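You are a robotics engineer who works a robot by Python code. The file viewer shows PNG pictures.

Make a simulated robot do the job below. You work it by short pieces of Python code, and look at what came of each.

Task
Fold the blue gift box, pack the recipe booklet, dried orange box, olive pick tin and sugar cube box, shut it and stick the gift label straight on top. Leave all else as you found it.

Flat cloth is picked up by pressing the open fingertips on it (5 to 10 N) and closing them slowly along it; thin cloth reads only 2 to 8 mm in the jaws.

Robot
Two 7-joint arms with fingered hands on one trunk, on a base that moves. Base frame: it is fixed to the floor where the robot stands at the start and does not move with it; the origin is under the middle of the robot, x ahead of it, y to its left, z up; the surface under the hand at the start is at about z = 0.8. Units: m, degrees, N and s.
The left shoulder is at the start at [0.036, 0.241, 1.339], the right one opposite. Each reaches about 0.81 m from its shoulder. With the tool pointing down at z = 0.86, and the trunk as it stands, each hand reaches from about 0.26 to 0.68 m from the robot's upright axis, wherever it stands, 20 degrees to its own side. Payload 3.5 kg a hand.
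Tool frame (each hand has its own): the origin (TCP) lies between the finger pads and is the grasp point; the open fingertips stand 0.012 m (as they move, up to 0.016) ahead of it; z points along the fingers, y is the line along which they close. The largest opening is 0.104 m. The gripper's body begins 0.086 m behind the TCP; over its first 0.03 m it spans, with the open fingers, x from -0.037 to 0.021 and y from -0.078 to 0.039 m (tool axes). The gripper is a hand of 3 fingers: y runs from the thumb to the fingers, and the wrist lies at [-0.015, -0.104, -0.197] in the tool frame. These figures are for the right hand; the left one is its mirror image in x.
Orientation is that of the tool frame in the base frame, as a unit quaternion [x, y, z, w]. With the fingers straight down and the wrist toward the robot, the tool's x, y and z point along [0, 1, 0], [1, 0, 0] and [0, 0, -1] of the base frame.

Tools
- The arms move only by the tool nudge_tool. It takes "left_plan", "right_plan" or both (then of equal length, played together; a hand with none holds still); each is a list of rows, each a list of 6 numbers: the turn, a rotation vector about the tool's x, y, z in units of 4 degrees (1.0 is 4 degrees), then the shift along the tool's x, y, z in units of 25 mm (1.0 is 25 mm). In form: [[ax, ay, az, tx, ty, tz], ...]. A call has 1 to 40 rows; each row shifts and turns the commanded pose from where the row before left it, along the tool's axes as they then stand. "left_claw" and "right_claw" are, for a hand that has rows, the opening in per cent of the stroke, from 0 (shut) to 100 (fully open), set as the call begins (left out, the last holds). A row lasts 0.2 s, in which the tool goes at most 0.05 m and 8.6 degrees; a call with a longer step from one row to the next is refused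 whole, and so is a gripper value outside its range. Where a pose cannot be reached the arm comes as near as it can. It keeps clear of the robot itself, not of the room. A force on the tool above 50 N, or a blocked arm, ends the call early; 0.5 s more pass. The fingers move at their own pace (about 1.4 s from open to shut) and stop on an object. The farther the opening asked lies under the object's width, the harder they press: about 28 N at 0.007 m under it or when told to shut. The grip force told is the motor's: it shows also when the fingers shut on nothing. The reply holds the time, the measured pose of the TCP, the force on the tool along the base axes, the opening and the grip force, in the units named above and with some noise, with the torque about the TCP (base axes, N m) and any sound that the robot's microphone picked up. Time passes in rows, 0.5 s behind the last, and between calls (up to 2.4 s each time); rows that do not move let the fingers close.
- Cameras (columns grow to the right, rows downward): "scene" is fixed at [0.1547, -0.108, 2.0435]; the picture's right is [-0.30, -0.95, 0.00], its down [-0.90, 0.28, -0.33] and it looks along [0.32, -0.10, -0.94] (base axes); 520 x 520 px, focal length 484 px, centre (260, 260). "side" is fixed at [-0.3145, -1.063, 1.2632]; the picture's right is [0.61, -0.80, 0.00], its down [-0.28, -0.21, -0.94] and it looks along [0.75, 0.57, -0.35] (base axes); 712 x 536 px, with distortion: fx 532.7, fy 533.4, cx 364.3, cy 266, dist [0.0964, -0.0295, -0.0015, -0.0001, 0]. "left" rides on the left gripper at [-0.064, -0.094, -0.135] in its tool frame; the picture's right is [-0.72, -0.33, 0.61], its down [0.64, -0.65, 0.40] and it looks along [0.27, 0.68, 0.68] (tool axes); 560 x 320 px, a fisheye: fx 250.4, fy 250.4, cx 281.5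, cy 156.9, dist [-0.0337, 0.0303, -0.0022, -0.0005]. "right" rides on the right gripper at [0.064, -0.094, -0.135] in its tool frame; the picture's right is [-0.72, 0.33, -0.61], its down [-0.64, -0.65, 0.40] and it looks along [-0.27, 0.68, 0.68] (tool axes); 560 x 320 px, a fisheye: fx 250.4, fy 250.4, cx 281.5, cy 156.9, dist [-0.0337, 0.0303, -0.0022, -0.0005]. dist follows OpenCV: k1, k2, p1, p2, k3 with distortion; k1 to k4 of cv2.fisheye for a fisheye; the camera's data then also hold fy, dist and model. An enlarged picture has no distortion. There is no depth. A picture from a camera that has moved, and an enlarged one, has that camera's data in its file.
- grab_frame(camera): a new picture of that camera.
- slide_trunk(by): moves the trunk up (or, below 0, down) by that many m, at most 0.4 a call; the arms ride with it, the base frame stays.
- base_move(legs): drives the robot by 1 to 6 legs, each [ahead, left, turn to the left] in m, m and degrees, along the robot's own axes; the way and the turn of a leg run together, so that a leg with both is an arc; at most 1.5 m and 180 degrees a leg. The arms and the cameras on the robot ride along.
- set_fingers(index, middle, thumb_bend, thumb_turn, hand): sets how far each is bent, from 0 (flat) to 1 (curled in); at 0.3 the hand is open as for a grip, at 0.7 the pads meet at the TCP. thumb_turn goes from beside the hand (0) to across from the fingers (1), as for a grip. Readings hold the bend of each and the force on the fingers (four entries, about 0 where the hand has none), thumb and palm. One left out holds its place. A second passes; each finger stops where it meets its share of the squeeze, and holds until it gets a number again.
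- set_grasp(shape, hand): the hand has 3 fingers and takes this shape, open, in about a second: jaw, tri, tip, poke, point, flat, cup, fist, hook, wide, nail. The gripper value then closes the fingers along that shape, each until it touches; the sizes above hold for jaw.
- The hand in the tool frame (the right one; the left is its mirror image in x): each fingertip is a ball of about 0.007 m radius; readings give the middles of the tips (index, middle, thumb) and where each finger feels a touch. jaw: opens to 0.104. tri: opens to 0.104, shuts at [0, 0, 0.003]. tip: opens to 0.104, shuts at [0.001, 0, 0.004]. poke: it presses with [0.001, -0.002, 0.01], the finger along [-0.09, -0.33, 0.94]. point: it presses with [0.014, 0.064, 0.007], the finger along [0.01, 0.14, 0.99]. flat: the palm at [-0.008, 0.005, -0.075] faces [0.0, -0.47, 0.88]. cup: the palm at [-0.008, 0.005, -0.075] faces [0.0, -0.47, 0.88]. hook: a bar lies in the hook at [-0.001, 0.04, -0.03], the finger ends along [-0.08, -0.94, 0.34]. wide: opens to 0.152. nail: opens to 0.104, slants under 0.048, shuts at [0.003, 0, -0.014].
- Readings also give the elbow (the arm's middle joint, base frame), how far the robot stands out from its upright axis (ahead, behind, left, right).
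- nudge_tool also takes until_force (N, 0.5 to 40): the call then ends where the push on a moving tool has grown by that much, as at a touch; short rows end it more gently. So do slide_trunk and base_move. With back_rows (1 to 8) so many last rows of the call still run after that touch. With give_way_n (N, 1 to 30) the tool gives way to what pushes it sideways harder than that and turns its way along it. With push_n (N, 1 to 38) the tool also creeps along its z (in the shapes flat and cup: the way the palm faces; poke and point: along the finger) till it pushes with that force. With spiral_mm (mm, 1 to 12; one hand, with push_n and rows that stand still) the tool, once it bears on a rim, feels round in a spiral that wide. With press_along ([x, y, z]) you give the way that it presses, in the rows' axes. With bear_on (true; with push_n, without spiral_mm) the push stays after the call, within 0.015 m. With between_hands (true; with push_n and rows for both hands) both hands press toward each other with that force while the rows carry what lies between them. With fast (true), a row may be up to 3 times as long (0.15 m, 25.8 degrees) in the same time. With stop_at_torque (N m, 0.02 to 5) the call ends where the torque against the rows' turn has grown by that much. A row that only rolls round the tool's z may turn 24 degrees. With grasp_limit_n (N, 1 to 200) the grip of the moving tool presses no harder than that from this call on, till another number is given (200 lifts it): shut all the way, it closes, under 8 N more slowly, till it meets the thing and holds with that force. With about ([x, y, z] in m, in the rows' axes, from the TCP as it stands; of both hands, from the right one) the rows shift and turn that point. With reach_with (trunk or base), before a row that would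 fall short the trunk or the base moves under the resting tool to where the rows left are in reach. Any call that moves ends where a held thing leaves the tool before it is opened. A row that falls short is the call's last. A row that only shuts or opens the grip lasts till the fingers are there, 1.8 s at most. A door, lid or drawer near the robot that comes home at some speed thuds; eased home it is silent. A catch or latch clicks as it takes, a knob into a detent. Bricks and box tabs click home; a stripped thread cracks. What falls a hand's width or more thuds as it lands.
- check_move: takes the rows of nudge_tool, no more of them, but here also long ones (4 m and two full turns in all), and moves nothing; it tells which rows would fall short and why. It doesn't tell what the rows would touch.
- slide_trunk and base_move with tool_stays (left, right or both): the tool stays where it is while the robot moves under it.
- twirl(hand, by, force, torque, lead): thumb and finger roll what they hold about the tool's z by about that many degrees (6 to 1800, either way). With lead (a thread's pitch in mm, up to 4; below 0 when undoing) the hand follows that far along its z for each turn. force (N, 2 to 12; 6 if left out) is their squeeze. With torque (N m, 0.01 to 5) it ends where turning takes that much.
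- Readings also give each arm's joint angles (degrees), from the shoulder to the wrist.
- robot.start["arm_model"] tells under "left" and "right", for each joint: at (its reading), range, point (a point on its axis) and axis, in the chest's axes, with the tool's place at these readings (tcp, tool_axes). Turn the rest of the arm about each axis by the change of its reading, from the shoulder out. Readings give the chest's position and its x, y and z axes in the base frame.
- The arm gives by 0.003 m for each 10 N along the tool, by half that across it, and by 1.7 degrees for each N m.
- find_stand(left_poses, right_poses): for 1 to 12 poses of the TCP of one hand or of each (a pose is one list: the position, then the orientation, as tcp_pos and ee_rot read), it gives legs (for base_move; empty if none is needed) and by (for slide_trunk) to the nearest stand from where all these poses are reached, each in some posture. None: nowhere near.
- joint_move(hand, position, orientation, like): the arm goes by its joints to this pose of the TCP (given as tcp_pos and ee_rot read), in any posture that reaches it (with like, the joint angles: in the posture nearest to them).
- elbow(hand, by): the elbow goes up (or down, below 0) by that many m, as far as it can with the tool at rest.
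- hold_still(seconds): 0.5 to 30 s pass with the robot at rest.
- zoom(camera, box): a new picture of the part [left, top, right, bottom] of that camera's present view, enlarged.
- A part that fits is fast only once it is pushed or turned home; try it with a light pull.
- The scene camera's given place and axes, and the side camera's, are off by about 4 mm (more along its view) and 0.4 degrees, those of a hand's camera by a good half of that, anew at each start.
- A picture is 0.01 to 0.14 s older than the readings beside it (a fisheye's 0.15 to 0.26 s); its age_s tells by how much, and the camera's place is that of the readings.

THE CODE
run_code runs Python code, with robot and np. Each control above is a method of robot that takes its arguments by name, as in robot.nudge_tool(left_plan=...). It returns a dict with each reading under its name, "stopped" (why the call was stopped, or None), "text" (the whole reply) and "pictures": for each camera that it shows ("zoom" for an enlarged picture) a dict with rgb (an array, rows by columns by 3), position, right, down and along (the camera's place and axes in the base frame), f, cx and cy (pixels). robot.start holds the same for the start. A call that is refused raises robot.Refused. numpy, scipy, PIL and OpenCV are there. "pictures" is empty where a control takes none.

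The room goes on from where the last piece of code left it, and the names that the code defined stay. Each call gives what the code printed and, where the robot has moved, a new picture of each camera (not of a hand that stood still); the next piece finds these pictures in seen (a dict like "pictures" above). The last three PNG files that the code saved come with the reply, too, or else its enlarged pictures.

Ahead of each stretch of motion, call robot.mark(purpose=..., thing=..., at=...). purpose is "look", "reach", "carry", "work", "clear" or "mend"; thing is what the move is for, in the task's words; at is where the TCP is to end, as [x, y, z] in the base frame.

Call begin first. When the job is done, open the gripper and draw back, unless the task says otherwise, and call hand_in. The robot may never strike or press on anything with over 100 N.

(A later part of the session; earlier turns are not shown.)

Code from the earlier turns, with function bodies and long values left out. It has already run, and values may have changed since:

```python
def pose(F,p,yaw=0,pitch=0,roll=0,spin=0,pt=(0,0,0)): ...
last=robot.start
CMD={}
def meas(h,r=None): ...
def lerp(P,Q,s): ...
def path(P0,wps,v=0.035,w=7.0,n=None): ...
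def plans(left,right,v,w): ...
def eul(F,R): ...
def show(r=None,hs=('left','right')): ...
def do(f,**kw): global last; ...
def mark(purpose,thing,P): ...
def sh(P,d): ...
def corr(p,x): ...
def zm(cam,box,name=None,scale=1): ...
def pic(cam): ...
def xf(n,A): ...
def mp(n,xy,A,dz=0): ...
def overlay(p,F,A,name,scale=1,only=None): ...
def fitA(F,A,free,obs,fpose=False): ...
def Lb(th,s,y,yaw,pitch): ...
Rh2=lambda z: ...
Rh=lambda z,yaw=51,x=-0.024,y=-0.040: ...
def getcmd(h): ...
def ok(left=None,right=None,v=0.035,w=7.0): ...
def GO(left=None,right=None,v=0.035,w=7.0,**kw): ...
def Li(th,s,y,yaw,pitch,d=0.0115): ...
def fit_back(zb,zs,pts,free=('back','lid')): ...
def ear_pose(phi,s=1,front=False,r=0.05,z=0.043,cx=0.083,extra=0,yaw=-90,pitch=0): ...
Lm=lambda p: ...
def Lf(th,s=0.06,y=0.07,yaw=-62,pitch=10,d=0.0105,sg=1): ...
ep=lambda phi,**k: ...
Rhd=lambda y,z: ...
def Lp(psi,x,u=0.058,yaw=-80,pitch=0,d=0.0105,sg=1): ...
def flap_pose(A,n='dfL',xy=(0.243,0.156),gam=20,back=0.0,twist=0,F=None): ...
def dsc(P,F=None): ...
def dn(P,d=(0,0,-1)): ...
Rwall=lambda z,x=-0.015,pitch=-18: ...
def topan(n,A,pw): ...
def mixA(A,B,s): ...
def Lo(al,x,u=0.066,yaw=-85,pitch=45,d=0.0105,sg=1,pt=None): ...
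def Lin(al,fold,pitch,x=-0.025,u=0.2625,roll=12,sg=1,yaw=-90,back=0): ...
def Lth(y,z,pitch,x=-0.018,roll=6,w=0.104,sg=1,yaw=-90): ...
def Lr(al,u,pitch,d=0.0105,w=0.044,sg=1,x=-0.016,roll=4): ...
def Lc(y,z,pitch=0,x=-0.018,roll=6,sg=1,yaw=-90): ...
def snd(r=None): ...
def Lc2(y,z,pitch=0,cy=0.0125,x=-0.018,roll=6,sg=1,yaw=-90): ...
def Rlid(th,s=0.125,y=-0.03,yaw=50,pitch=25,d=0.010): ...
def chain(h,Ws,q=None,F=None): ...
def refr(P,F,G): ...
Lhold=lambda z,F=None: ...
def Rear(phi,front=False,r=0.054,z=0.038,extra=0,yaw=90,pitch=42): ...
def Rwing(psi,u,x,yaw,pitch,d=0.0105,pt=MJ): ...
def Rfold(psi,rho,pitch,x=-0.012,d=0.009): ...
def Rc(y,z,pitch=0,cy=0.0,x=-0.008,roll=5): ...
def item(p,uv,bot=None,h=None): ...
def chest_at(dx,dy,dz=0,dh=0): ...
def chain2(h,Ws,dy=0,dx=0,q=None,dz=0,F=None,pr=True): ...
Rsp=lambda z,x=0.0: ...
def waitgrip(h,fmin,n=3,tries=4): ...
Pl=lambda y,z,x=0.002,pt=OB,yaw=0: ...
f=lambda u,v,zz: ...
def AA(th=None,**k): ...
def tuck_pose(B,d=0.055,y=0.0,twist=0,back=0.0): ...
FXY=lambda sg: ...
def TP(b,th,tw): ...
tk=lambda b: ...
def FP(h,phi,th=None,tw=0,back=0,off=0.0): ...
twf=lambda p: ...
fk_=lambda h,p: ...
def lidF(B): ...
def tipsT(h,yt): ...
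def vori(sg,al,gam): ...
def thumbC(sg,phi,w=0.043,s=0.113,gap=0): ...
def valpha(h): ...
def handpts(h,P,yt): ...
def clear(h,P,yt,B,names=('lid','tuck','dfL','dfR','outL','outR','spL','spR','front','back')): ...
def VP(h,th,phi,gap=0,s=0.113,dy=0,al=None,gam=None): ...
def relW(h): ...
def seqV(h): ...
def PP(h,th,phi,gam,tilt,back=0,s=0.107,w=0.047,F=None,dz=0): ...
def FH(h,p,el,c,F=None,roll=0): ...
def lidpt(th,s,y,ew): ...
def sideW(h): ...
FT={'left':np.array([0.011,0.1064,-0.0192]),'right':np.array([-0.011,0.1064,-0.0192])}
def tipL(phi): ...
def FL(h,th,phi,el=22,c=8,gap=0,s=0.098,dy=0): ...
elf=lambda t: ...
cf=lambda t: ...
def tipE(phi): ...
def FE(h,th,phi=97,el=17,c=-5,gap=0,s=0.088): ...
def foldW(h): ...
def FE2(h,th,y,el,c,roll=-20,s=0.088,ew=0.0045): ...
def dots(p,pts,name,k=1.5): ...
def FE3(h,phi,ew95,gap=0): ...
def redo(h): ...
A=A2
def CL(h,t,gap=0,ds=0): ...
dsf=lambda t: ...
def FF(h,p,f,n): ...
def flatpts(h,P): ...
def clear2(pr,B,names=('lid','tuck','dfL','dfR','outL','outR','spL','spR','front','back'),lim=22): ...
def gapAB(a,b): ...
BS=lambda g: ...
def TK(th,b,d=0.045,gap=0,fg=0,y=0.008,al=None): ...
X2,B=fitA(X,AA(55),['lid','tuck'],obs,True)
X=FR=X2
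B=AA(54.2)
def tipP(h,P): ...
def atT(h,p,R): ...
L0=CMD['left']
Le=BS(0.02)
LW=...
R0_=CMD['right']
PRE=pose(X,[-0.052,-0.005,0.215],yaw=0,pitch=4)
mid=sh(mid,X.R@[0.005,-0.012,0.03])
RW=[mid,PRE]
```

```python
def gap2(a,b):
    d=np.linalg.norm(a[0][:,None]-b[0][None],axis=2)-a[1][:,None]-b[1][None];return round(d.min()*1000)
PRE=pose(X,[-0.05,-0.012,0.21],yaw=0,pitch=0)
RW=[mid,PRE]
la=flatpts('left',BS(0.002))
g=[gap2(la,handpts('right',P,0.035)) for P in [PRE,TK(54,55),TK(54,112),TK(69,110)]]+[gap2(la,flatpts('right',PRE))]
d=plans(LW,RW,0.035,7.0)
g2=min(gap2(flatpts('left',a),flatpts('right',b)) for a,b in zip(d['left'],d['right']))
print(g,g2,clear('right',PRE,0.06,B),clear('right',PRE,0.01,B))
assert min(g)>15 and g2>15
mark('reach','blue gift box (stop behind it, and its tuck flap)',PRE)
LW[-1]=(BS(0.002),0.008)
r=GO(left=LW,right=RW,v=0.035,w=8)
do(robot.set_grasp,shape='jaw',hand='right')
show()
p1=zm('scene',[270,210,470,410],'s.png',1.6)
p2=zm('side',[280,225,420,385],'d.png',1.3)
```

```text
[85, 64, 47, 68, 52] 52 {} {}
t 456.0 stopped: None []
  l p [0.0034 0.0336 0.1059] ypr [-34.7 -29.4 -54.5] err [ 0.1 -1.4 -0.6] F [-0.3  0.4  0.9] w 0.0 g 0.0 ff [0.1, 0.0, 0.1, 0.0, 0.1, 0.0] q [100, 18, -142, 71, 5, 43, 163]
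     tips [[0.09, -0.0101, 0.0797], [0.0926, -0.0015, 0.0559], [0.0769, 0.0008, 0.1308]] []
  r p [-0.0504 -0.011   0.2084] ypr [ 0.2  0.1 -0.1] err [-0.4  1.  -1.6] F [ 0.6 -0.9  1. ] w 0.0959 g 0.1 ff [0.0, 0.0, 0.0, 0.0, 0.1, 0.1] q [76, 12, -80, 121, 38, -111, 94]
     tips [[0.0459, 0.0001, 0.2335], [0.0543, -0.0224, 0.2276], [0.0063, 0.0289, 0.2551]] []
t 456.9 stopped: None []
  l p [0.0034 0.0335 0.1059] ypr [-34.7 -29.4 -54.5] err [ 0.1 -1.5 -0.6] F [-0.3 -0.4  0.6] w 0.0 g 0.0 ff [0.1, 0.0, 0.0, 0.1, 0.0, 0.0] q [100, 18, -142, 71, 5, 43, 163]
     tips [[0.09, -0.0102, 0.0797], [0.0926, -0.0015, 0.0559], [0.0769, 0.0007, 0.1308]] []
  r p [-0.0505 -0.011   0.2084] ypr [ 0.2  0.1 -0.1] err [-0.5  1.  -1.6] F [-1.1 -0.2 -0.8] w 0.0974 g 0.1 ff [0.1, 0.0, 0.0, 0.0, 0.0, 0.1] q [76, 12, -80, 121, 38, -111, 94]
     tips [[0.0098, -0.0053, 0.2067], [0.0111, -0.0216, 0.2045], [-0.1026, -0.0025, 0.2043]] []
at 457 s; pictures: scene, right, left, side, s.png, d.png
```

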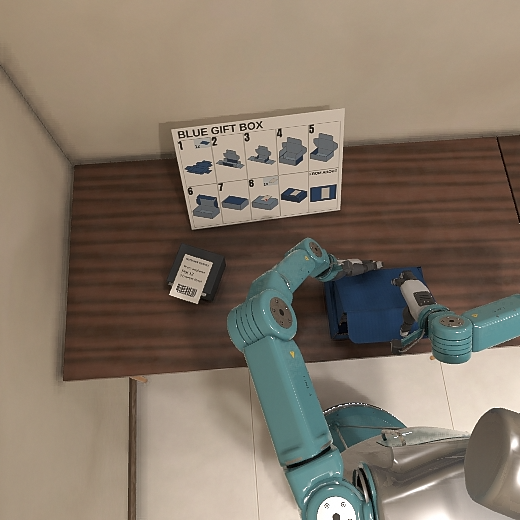

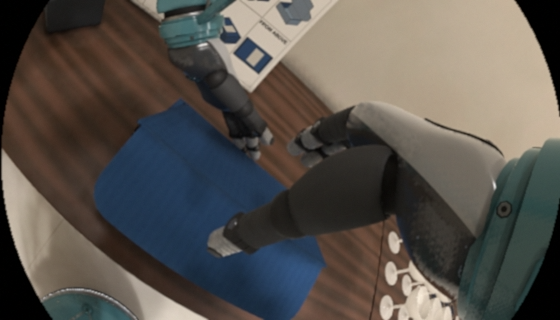

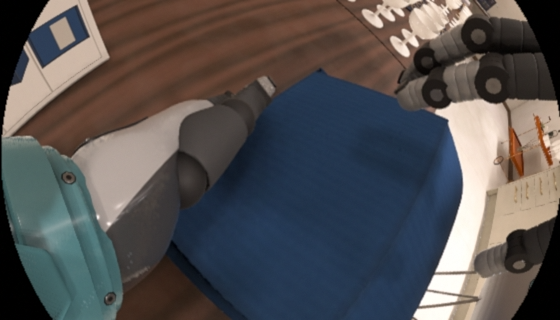

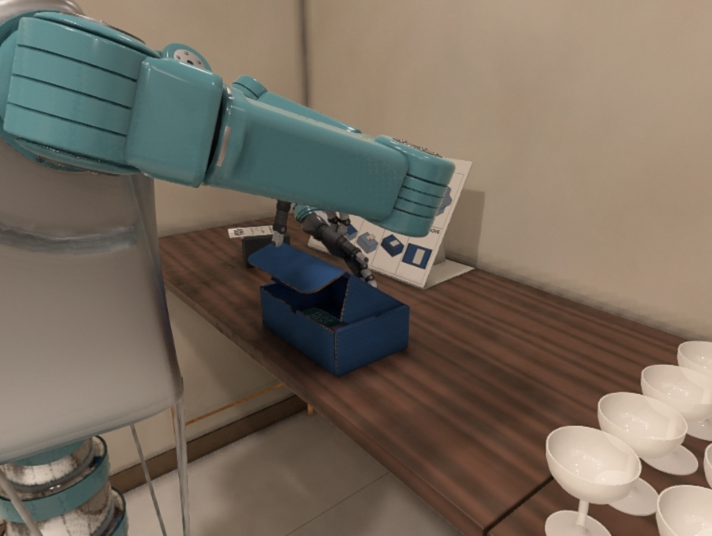

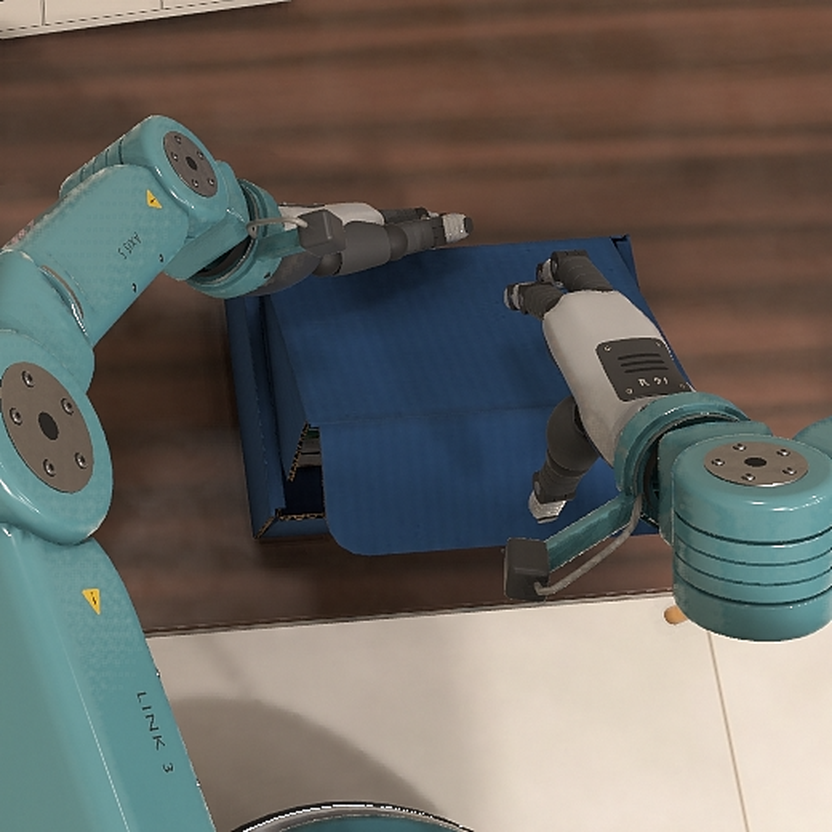

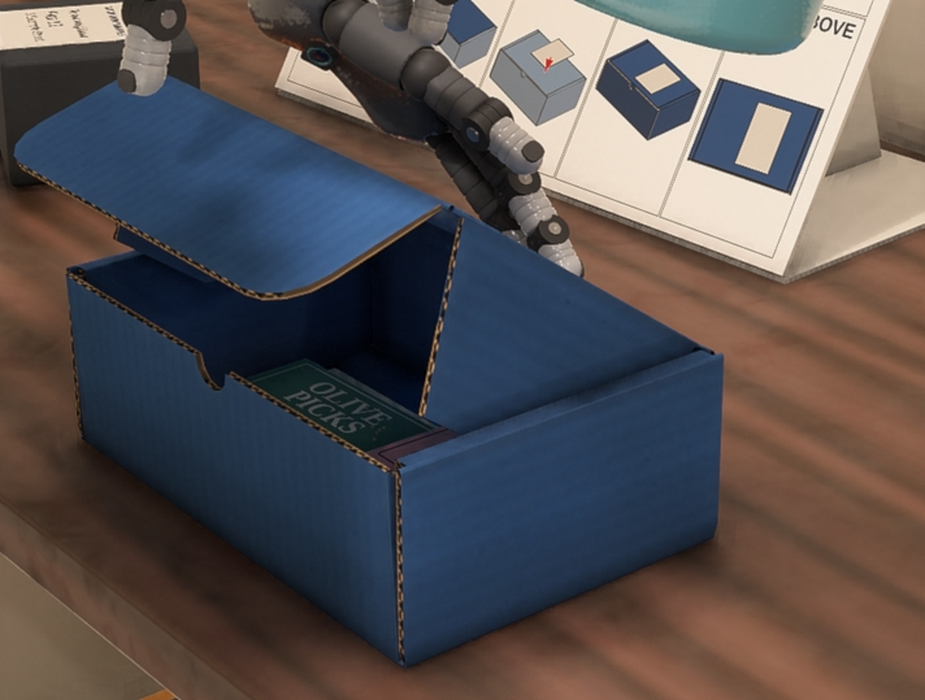

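```python
yk=-0.002
Ws=[(TK(54,55,gap=0.008,fg=0.01,y=yk),0.012)]+[(TK(54,b,fg=0.004,y=yk),0.006) for b in(55,65,75,88)]
mark('work','blue gift box tuck flap',Ws[-1][0])
r=GO(right=Ws,v=0.01,w=4,right_claw=54,hold=2);show(hs=('left',));snd()
p1=zm('scene',[270,210,470,410],'s.png',1.6)
p2=zm('side',[240,215,420,385],'d.png',1.3)
```

```text
t 459.6 stopped: None []
  r p [-0.046  -0.0012  0.1542] ypr [ 0.2 18.   0. ] err [-0.9  0.8  0.1] F [-0.8  0.   1.1] w 0.0563 g 0.0 ff [0.0, 0.0, 0.0, 0.0, 1.7, 0.0] q [75, 10, -101, 121, 13, -109, 106]
     tips [[-0.0117, 0.0051, 0.1611], [-0.0116, -0.0119, 0.1621], [-0.0808, -0.0007, 0.1408]] [('right_touch', [None, None, [-0.0005, -0.0349, 0.0082]])]
t 459.6 stopped: None []
  l p [0.0032 0.0334 0.106 ] ypr [-34.7 -29.4 -54.5] err [-0.1 -1.5 -0.5] F [ 0.3 -0.1  1.1] w 0.0 g 0.0 ff [0.1, 0.0, 0.0, 0.0, 0.0, 0.0] q [100, 18, -142, 71, 5, 43, 163]
     tips [[0.0898, -0.0102, 0.0798], [0.0924, -0.0016, 0.056], [0.0768, 0.0006, 0.1309]] []
{} []
at 460 s; pictures: scene, right, side, s.png, d.png
```

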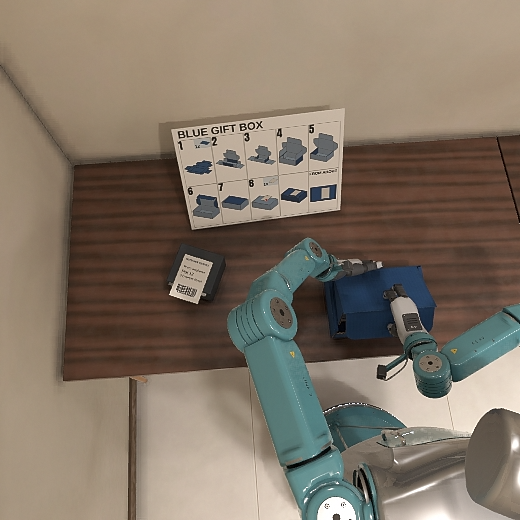

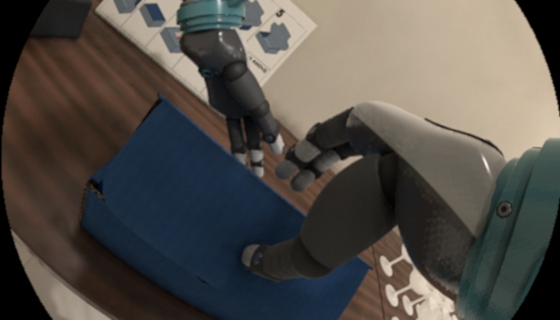

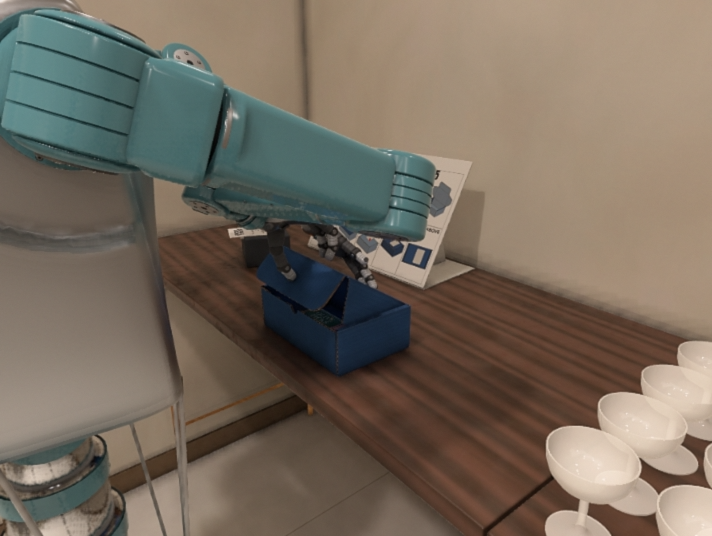

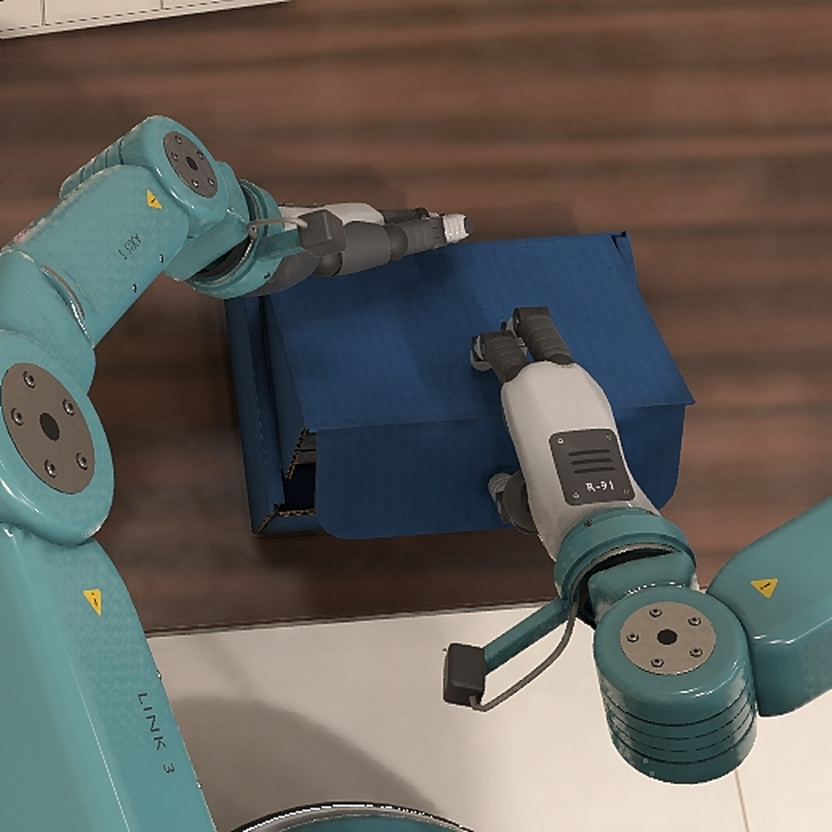

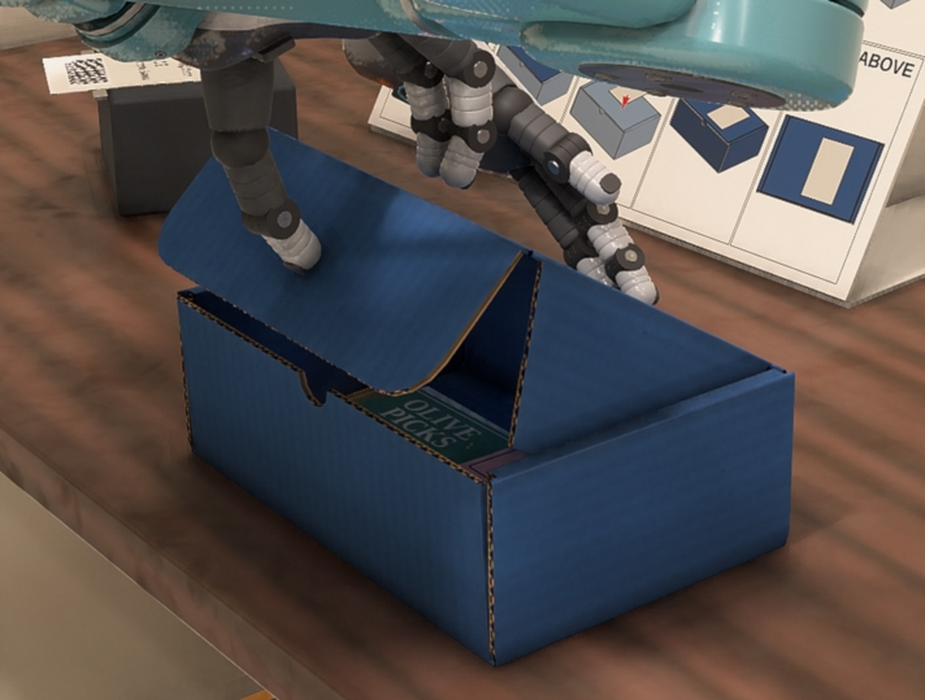

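```python
obs=[(p1,1.6,'lid',(0.309,0.108),(303,429)),(p1,1.6,'lid',(0.309,-0.108),(694,404)),(p1,1.6,'lid',(0.157,-0.108),(611,234)),(p1,1.6,'outR',(0.079,-0.1995),(626,231)),(p1,1.6,'outL',(-0.079,0.119),(253,534)),(p1,1.6,'outL',(-0.079,0.1995),(273,511)),
(p2,1.3,'lid',(0.309,0.108),(271,128)),(p2,1.3,'lid',(0.309,-0.108),(540,258)),(p2,1.3,'lid',(0.157,-0.108),(770,367)),(p1,1.6,'tuck',(0.384,0.084),(352,539)),(p2,1.3,'tuck',(0.384,-0.084),(389,392)),(p2,1.3,'outR',(-0.079,-0.119),(492,664))]
X2,B=fitA(X,AA(58,tuck=75),['lid','tuck'],obs,True)
overlay(p2,X2,B,'d.png',1.3,only=['lid','tuck','outR','front','dfR'])
print('theta',B['lid']+B['back']-90,'tip',mp('tuck',(0.384,0),B),'edge',mp('tuck',(0.309,0),B),'front',mp('front',(-0.158,0),B))
```

```text
{'lid': np.float64(58.5), 'tuck': np.float64(75.5)} [ 5.3 -1.8 -0.1] res mm [ 4.8  1.6  2.2  2.   3.1  3.1 13.2  2.8  3.3  2.3  3.9  0.1]
theta 57.60768676961388 tip [-0.10390345  0.          0.11119282] edge [-0.04912312  0.          0.16241895] front [-0.0798558   0.          0.08197847]
at 460 s; pictures: d.png
```

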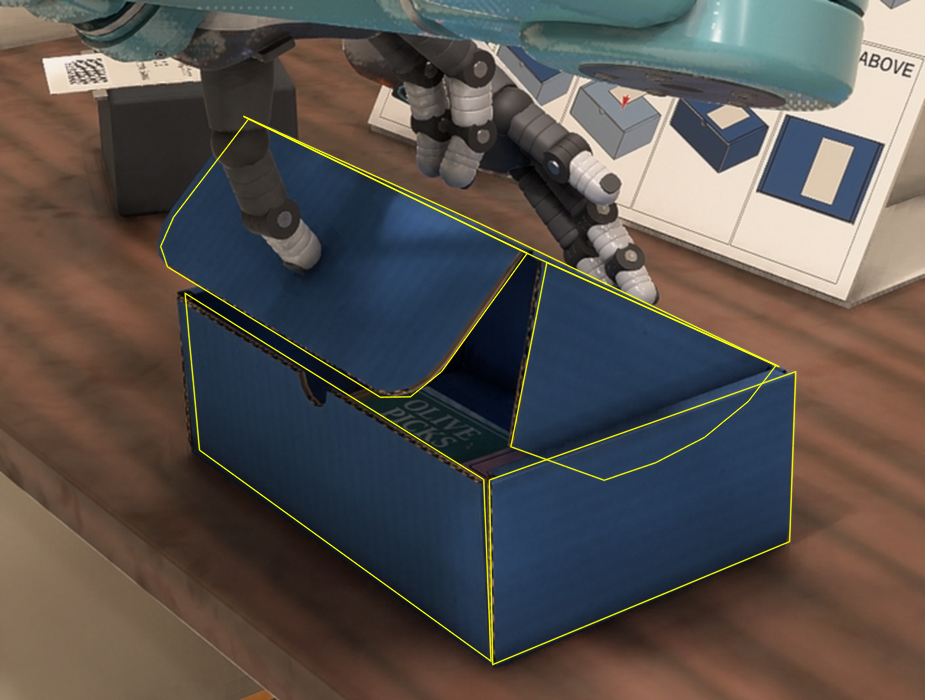

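```python
obs.pop(6)
X2,B=fitA(X,AA(58,tuck=75),['lid','tuck'],obs,True);X=FR=X2
Ws=[TK(56.5,84,d=0.041,fg=0.006,y=yk),TK(56,95,d=0.041,fg=0.005,y=yk),TK(55,104,d=0.041,fg=0.004,y=yk),TK(55,112,d=0.041,fg=0.003,y=yk)]
for P in [CMD['right']]+Ws: print(X.l(P[0]+P[1]@[0,-0.0355,0.0035]).round(4),eul(X,P[1]))
mark('work','blue gift box tuck flap',Ws[-1])
r=GO(right=Ws,v=0.005,w=3,hold=2);show(hs=('left',));snd()
p1=zm('scene',[270,210,470,410],'s.png',1.6)
p2=zm('side',[240,215,420,385],'d.png',1.3)
```

```text
{'lid': np.float64(58.0), 'tuck': np.float64(77.2)} [ 3.7 -0.7  0.3] res mm [3.9 1.7 2.3 0.5 1.9 1.4 3.7 1.7 2.2 3.3 0.8]
[-0.0814 -0.0009  0.1398] [-0.3 18.1  0. ]
[-0.0798 -0.002   0.1383] [ 0.  16.9 -0. ]
[-0.0737 -0.002   0.134 ] [ 0.  17.2  0. ]
[-0.0674 -0.002   0.1328] [-0.  15.1 -0. ]
[-0.0623 -0.002   0.13  ] [-0. 13. -0.]
t 461.5 stopped: None []
  r p [-0.0306 -0.0017  0.1414] ypr [ 0.1 12.9 -0.1] err [-2.1  0.3 -0. ] F [-4.7  1.7  0.7] w 0.0565 g 0.2 ff [0.0, 0.0, 0.0, 0.0, 4.5, 0.1] q [76, 11, -98, 117, 19, -102, 103]
     tips [[0.0041, 0.0045, 0.1453], [0.0043, -0.0125, 0.1462], [-0.0667, -0.0018, 0.1301]] [('right_touch', [None, None, [0.0004, -0.032, 0.0057]])]
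t 461.5 stopped: None []
  l p [0.0013 0.0346 0.106 ] ypr [-34.8 -29.3 -54.2] err [ 1.4 -1.  -0.5] F [ 3.6  0.4 -0.1] w 0.0 g 0.0 ff [2.9, 0.6, 0.0, 0.1, 0.0, 0.0] q [100, 18, -142, 71, 5, 43, 163]
     tips [[0.0888, -0.0092, 0.0801], [0.0915, -0.0002, 0.0563], [0.0746, 0.0015, 0.1311]] [('left_touch', [[-0.0122, 0.0932, -0.0219], [0.0116, 0.0769, -0.0383], None])]
{} []
at 462 s; pictures: scene, right, side, s.png, d.png
```

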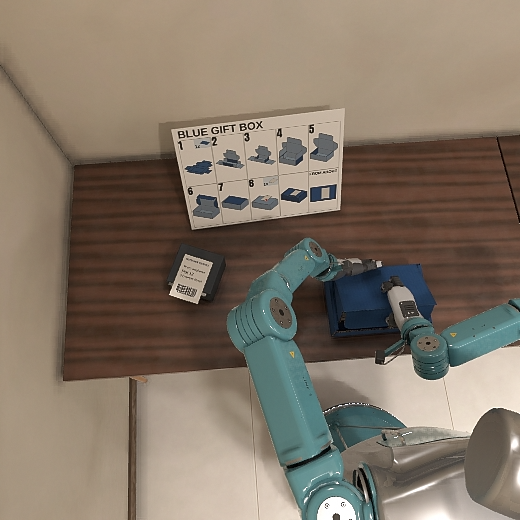

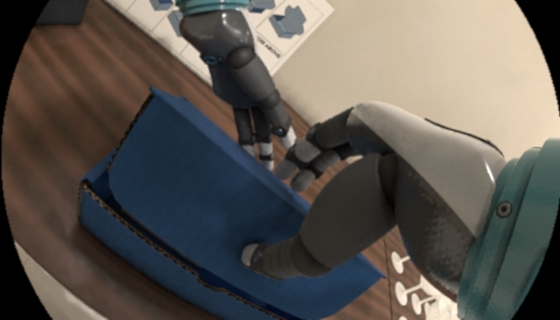

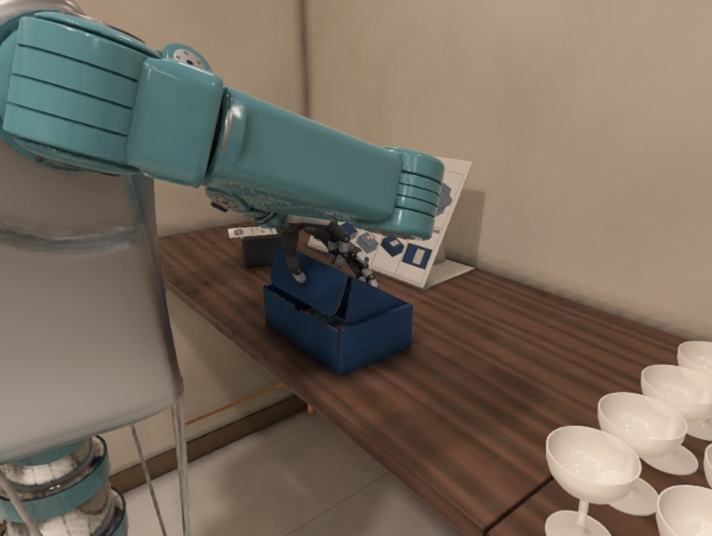

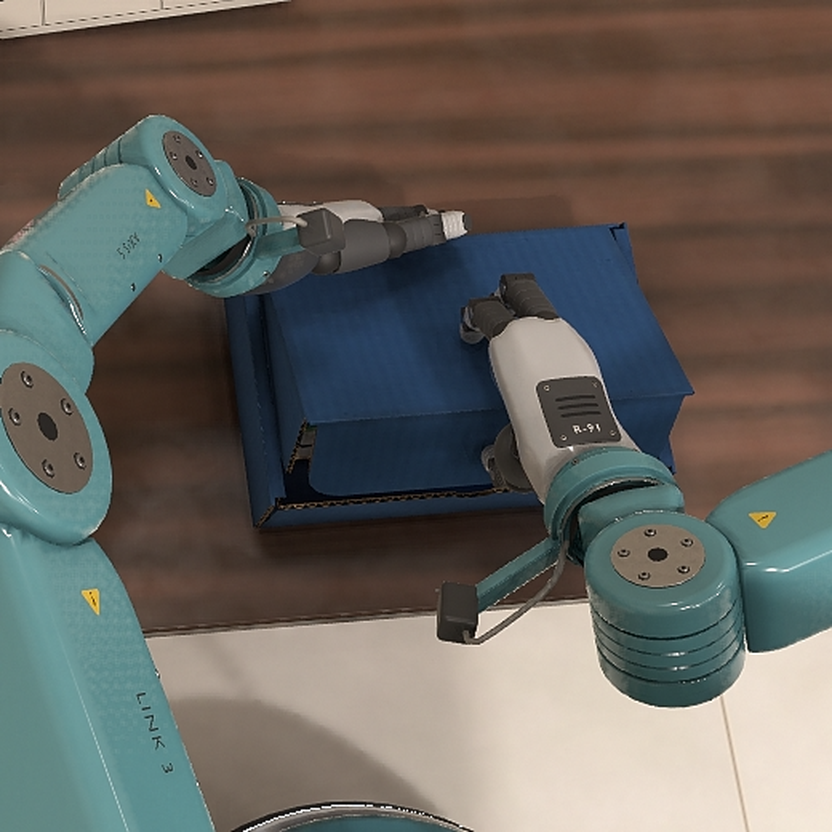

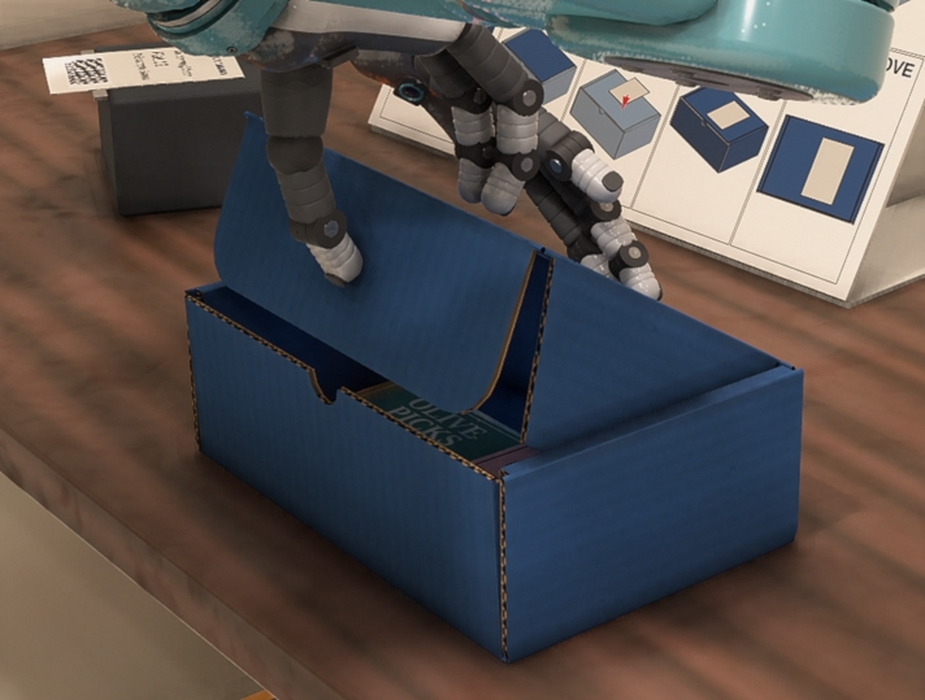

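```python
obs=[(p1,1.6,'lid',(0.309,0.108),(305,421)),(p1,1.6,'lid',(0.309,-0.108),(695,393)),(p1,1.6,'lid',(0.157,-0.108),(610,226)),(p1,1.6,'outR',(0.079,-0.1995),(624,223)),(p1,1.6,'outL',(-0.079,0.119),(254,527)),(p1,1.6,'outL',(-0.079,0.1995),(274,504)),
(p2,1.3,'lid',(0.309,0.108),(246,113)),(p2,1.3,'lid',(0.309,-0.108),(552,256)),(p2,1.3,'lid',(0.157,-0.108),(779,364)),(p1,1.6,'tuck',(0.384,0.084),(342,495)),(p2,1.3,'tuck',(0.384,-0.084),(456,415)),(p2,1.3,'outR',(-0.079,-0.119),(506,660))]
X2,B=fitA(X,AA(56,tuck=100),['lid','tuck'],obs,True)
overlay(p2,X2,B,'d.png',1.3,only=['lid','tuck','outR','front','dfR']);overlay(p1,X2,B,'s.png',1.6,only=['lid','tuck','outL','front'])
print('theta',B['lid']+B['back']-90,'tip',mp('tuck',(0.384,0),B),'edge',mp('tuck',(0.309,0),B),'front',mp('front',(-0.158,0),B))
P=CMD['right'];print(X2.l(P[0]+P[1]@[0,-0.0355,0.0035]).round(4),X2.l(meas('right')[0]+meas('right')[1]@last['right_fingertips'][2]).round(4))
```

```text
{'lid': np.float64(58.2), 'tuck': np.float64(100.6)} [ 4.7 -0.8  0.4] res mm [3.3 1.1 2.5 0.9 2.2 1.5 0.9 3.5 1.9 2.6 2.4 1.2]
theta 57.2649755790932 tip [-0.07686196  0.          0.09370017] edge [-0.04863377  0.          0.1631852 ] front [-0.0798558   0.          0.08197847]
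[-0.067  -0.0008  0.13  ] [-0.0714 -0.0006  0.1301]
at 462 s; pictures: d.png, s.png
```

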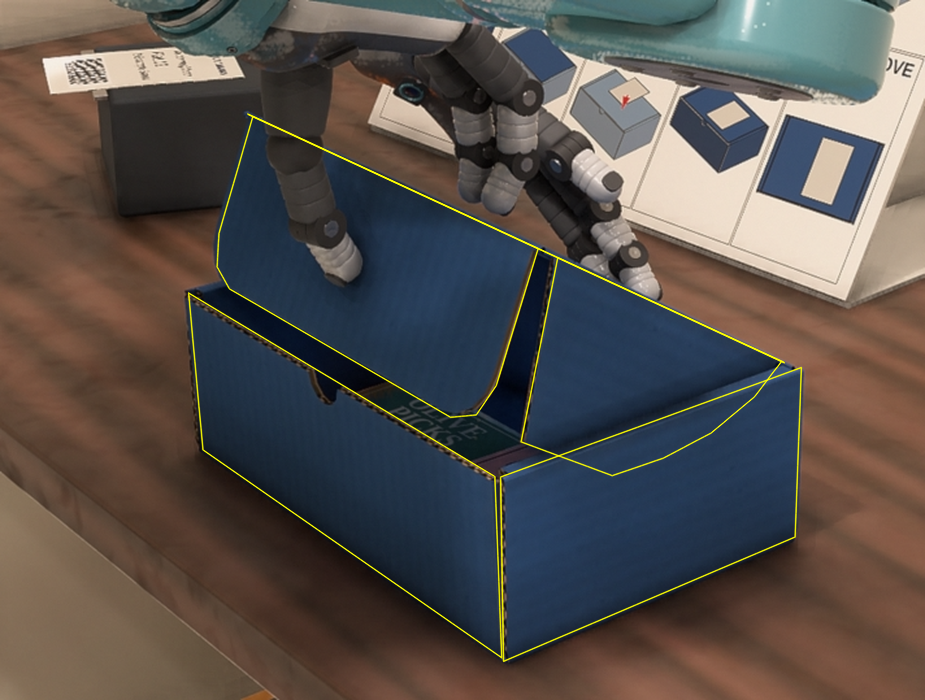

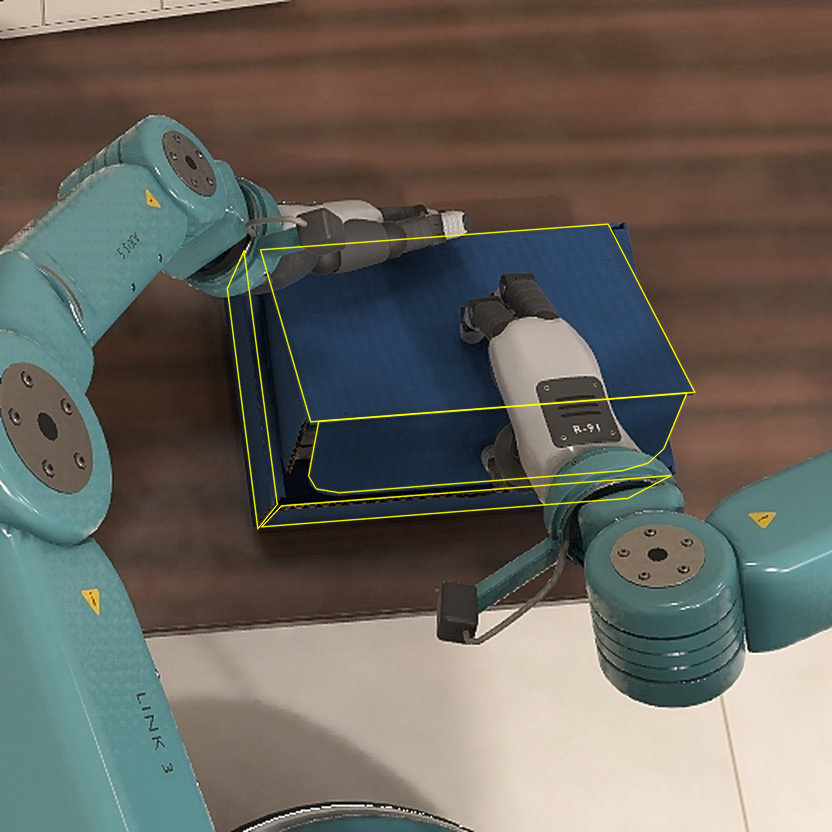

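```python
X=FR=X2
Ws=[TK(57,116,d=0.040,fg=0.001,y=yk),TK(62,115,d=0.040,fg=-0.001,y=yk),TK(69,112,d=0.040,fg=-0.001,y=yk)]
for P in [CMD['right']]+Ws: print(X.l(P[0]+P[1]@[0,-0.0355,0.0035]).round(4),eul(X,P[1]))
mark('work','blue gift box lid and tuck flap',Ws[-1])
r=GO(right=Ws,v=0.005,w=3,hold=2);show(hs=('left',));snd()
p1=zm('scene',[270,210,470,410],'s.png',1.6)
p2=zm('side',[240,215,420,385],'d.png',1.3)
```

```text
[-0.067  -0.0008  0.13  ] [-0.4 13.  -0. ]
[-0.0611 -0.002   0.125 ] [ 0.  10.8 -0. ]
[-0.0651 -0.002   0.1128] [-0.  13.8  0. ]
[-0.07   -0.002   0.0953] [ 0.  21.3 -0. ]
t 464.2 stopped: None []
  r p [-0.0394 -0.0009  0.1114] ypr [ 0.1 21.2  0.1] err [-1.2  1.1 -0.1] F [-3.1  0.9  1.1] w 0.0567 g 0.2 ff [0.3, 1.1, 0.1, 0.0, 3.8, 0.0] q [73, 10, -107, 115, 6, -104, 109]
     tips [[-0.0056, 0.0053, 0.1202], [-0.0048, -0.0126, 0.1199], [-0.0716, -0.0026, 0.0959]] [('right_touch', [None, [-0.0138, 0.0328, 0.0107], [-0.0012, -0.0305, 0.0056]])]
t 464.2 stopped: None []
  l p [-0.002   0.0356  0.1073] ypr [-34.7 -29.  -54.1] err [ 2.6 -0.8  0.8] F [ 5.7 -0.2  1.1] w 0.0 g 0.0 ff [5.7, 0.0, 0.0, 0.0, 0.0, 0.0] q [100, 19, -142, 71, 5, 42, 163]
     tips [[0.0808, -0.0085, 0.0815], [0.0895, 0.0005, 0.0585], [0.0712, 0.0026, 0.1329]] [('left_touch', [[-0.011, 0.0917, -0.0183], None, None])]
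{} []
at 464 s; pictures: scene, right, side, s.png, d.png
```

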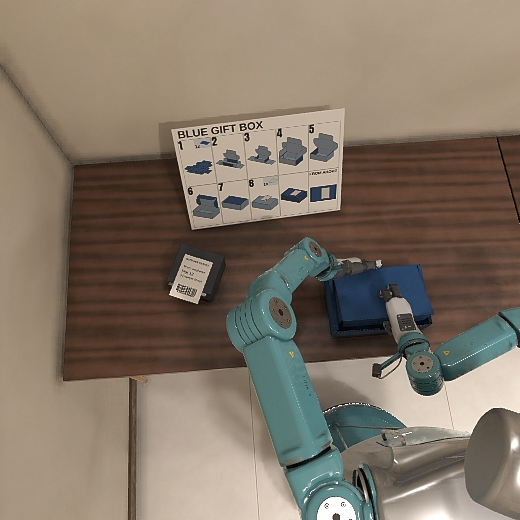

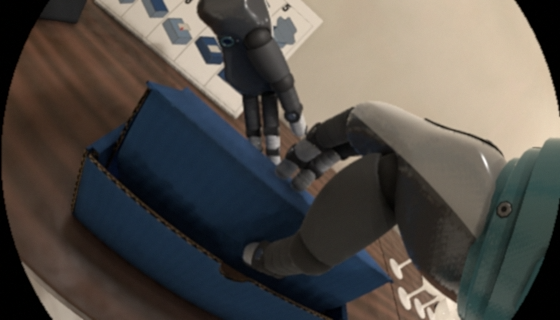

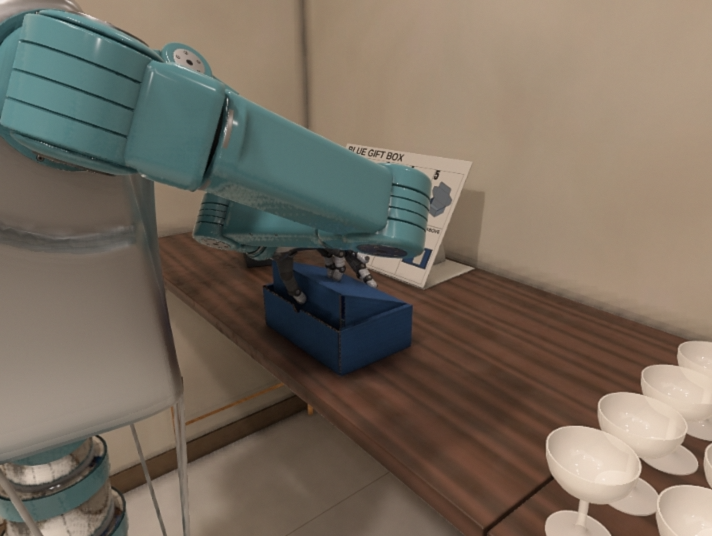

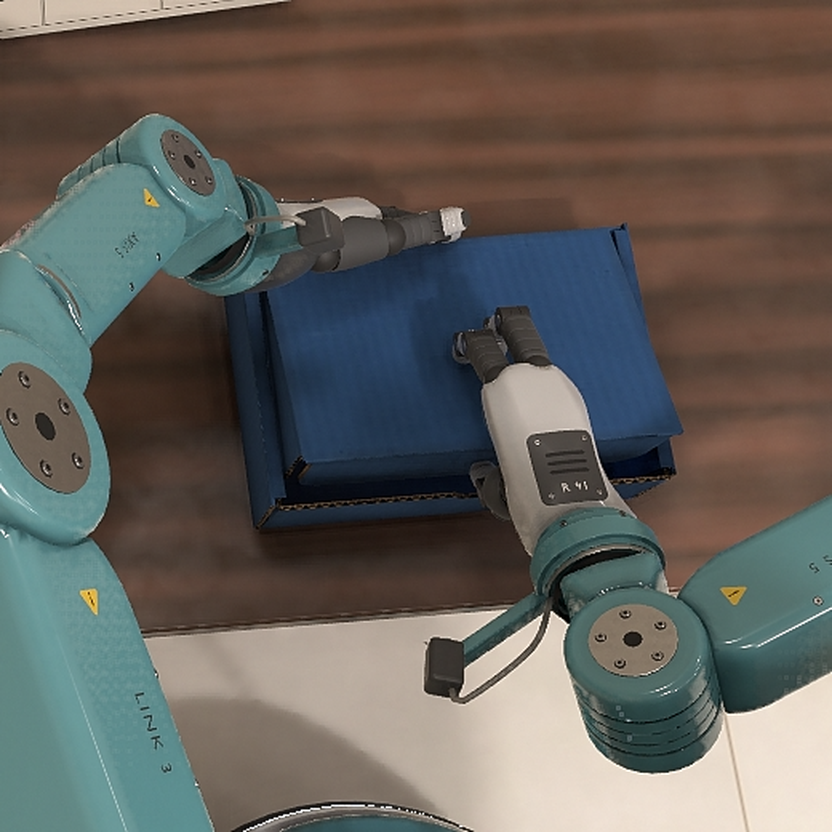

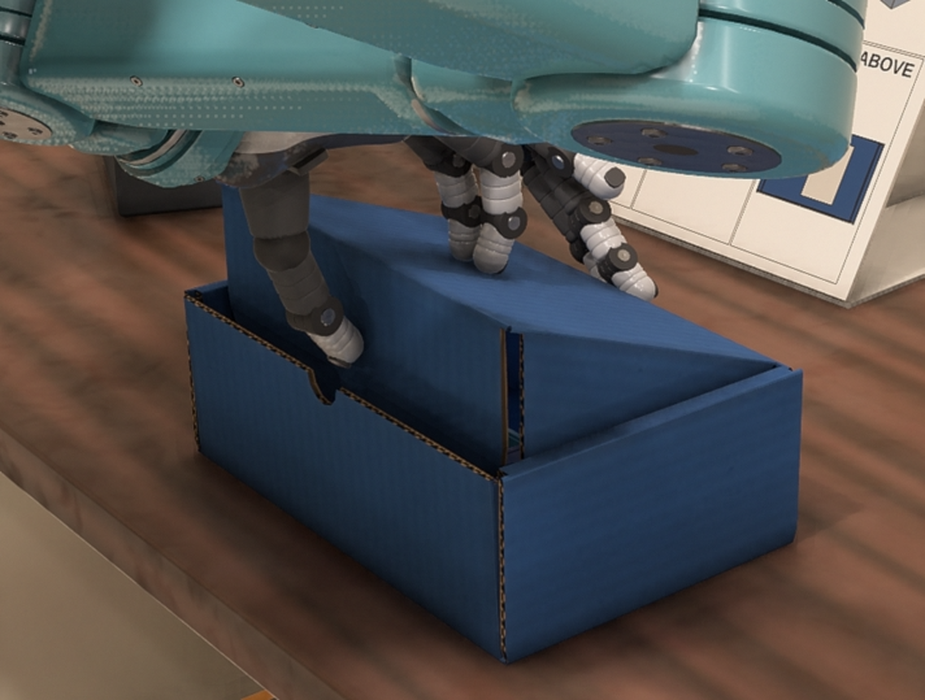

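```python
print({k:last[k] for k in last if 'bend' in k or 'fingertips' in k})
mark('work','blue gift box lid',CMD['right'])
do(robot.set_fingers,thumb_bend=0.31,hand='right')
show();snd()
print({k:last[k] for k in last if 'bend' in k or 'fingertips' in k})
p1=zm('scene',[270,210,470,410],'s.png',1.6)
p2=zm('side',[240,215,420,385],'d.png',1.3)
```

```text
{'left_bend': [0.0, 0.0, 0.7, 0.0], 'left_fingertips': [[-0.0119, 0.094, -0.022], [0.0109, 0.1069, -0.0208], [-0.0406, 0.0567, -0.0473]], 'right_bend': [0.48, 0.49, 0.47, 1.0], 'right_fingertips': [[0.0061, 0.0347, 0.004], [-0.0118, 0.0353, 0.0046], [-0.0016, -0.0357, 0.0028]]}
t 465.5 stopped: None []
  l p [-0.0066  0.0347  0.1063] ypr [-35.4 -29.3 -54.5] err [-2.  -1.8 -0.2] F [1.2 1.4 0.9] w 0.0957 g 0.0 ff [1.0, 0.1, 0.0, 0.0, 0.0, 0.0] q [100, 18, -142, 71, 5, 43, 163]
     tips [[0.0803, -0.0088, 0.0803], [0.0842, -0.0013, 0.0568], [0.0665, 0.0011, 0.1313]] [('left_touch', [[-0.0124, 0.0915, -0.0204], None, None])]
  r p [-0.0378 -0.0019  0.1104] ypr [-0.  21.4  0.1] err [ 0.4  0.1 -1.1] F [-0.6 -0.1 -0.2] w 0.085 g 0.1 ff [0.0, 0.0, 0.0, 0.0, 0.1, 0.0] q [73, 10, -108, 115, 6, -103, 109]
     tips [[-0.004, 0.0042, 0.1193], [-0.0033, -0.0137, 0.119], [-0.0979, -0.0125, 0.09]] []
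{} []
{'left_bend': [0.01, 0.0, 0.7, 0.0], 'left_fingertips': [[-0.0111, 0.0964, -0.0262], [0.0109, 0.1069, -0.0208], [-0.0406, 0.0567, -0.0473]], 'right_bend': [0.49, 0.48, 0.05, 1.0], 'right_fingertips': [[0.0061, 0.0347, 0.004], [-0.0118, 0.0353, 0.0046], [-0.0106, -0.0634, -0.003]]}
at 465 s; pictures: scene, right, left, side, s.png, d.png
```

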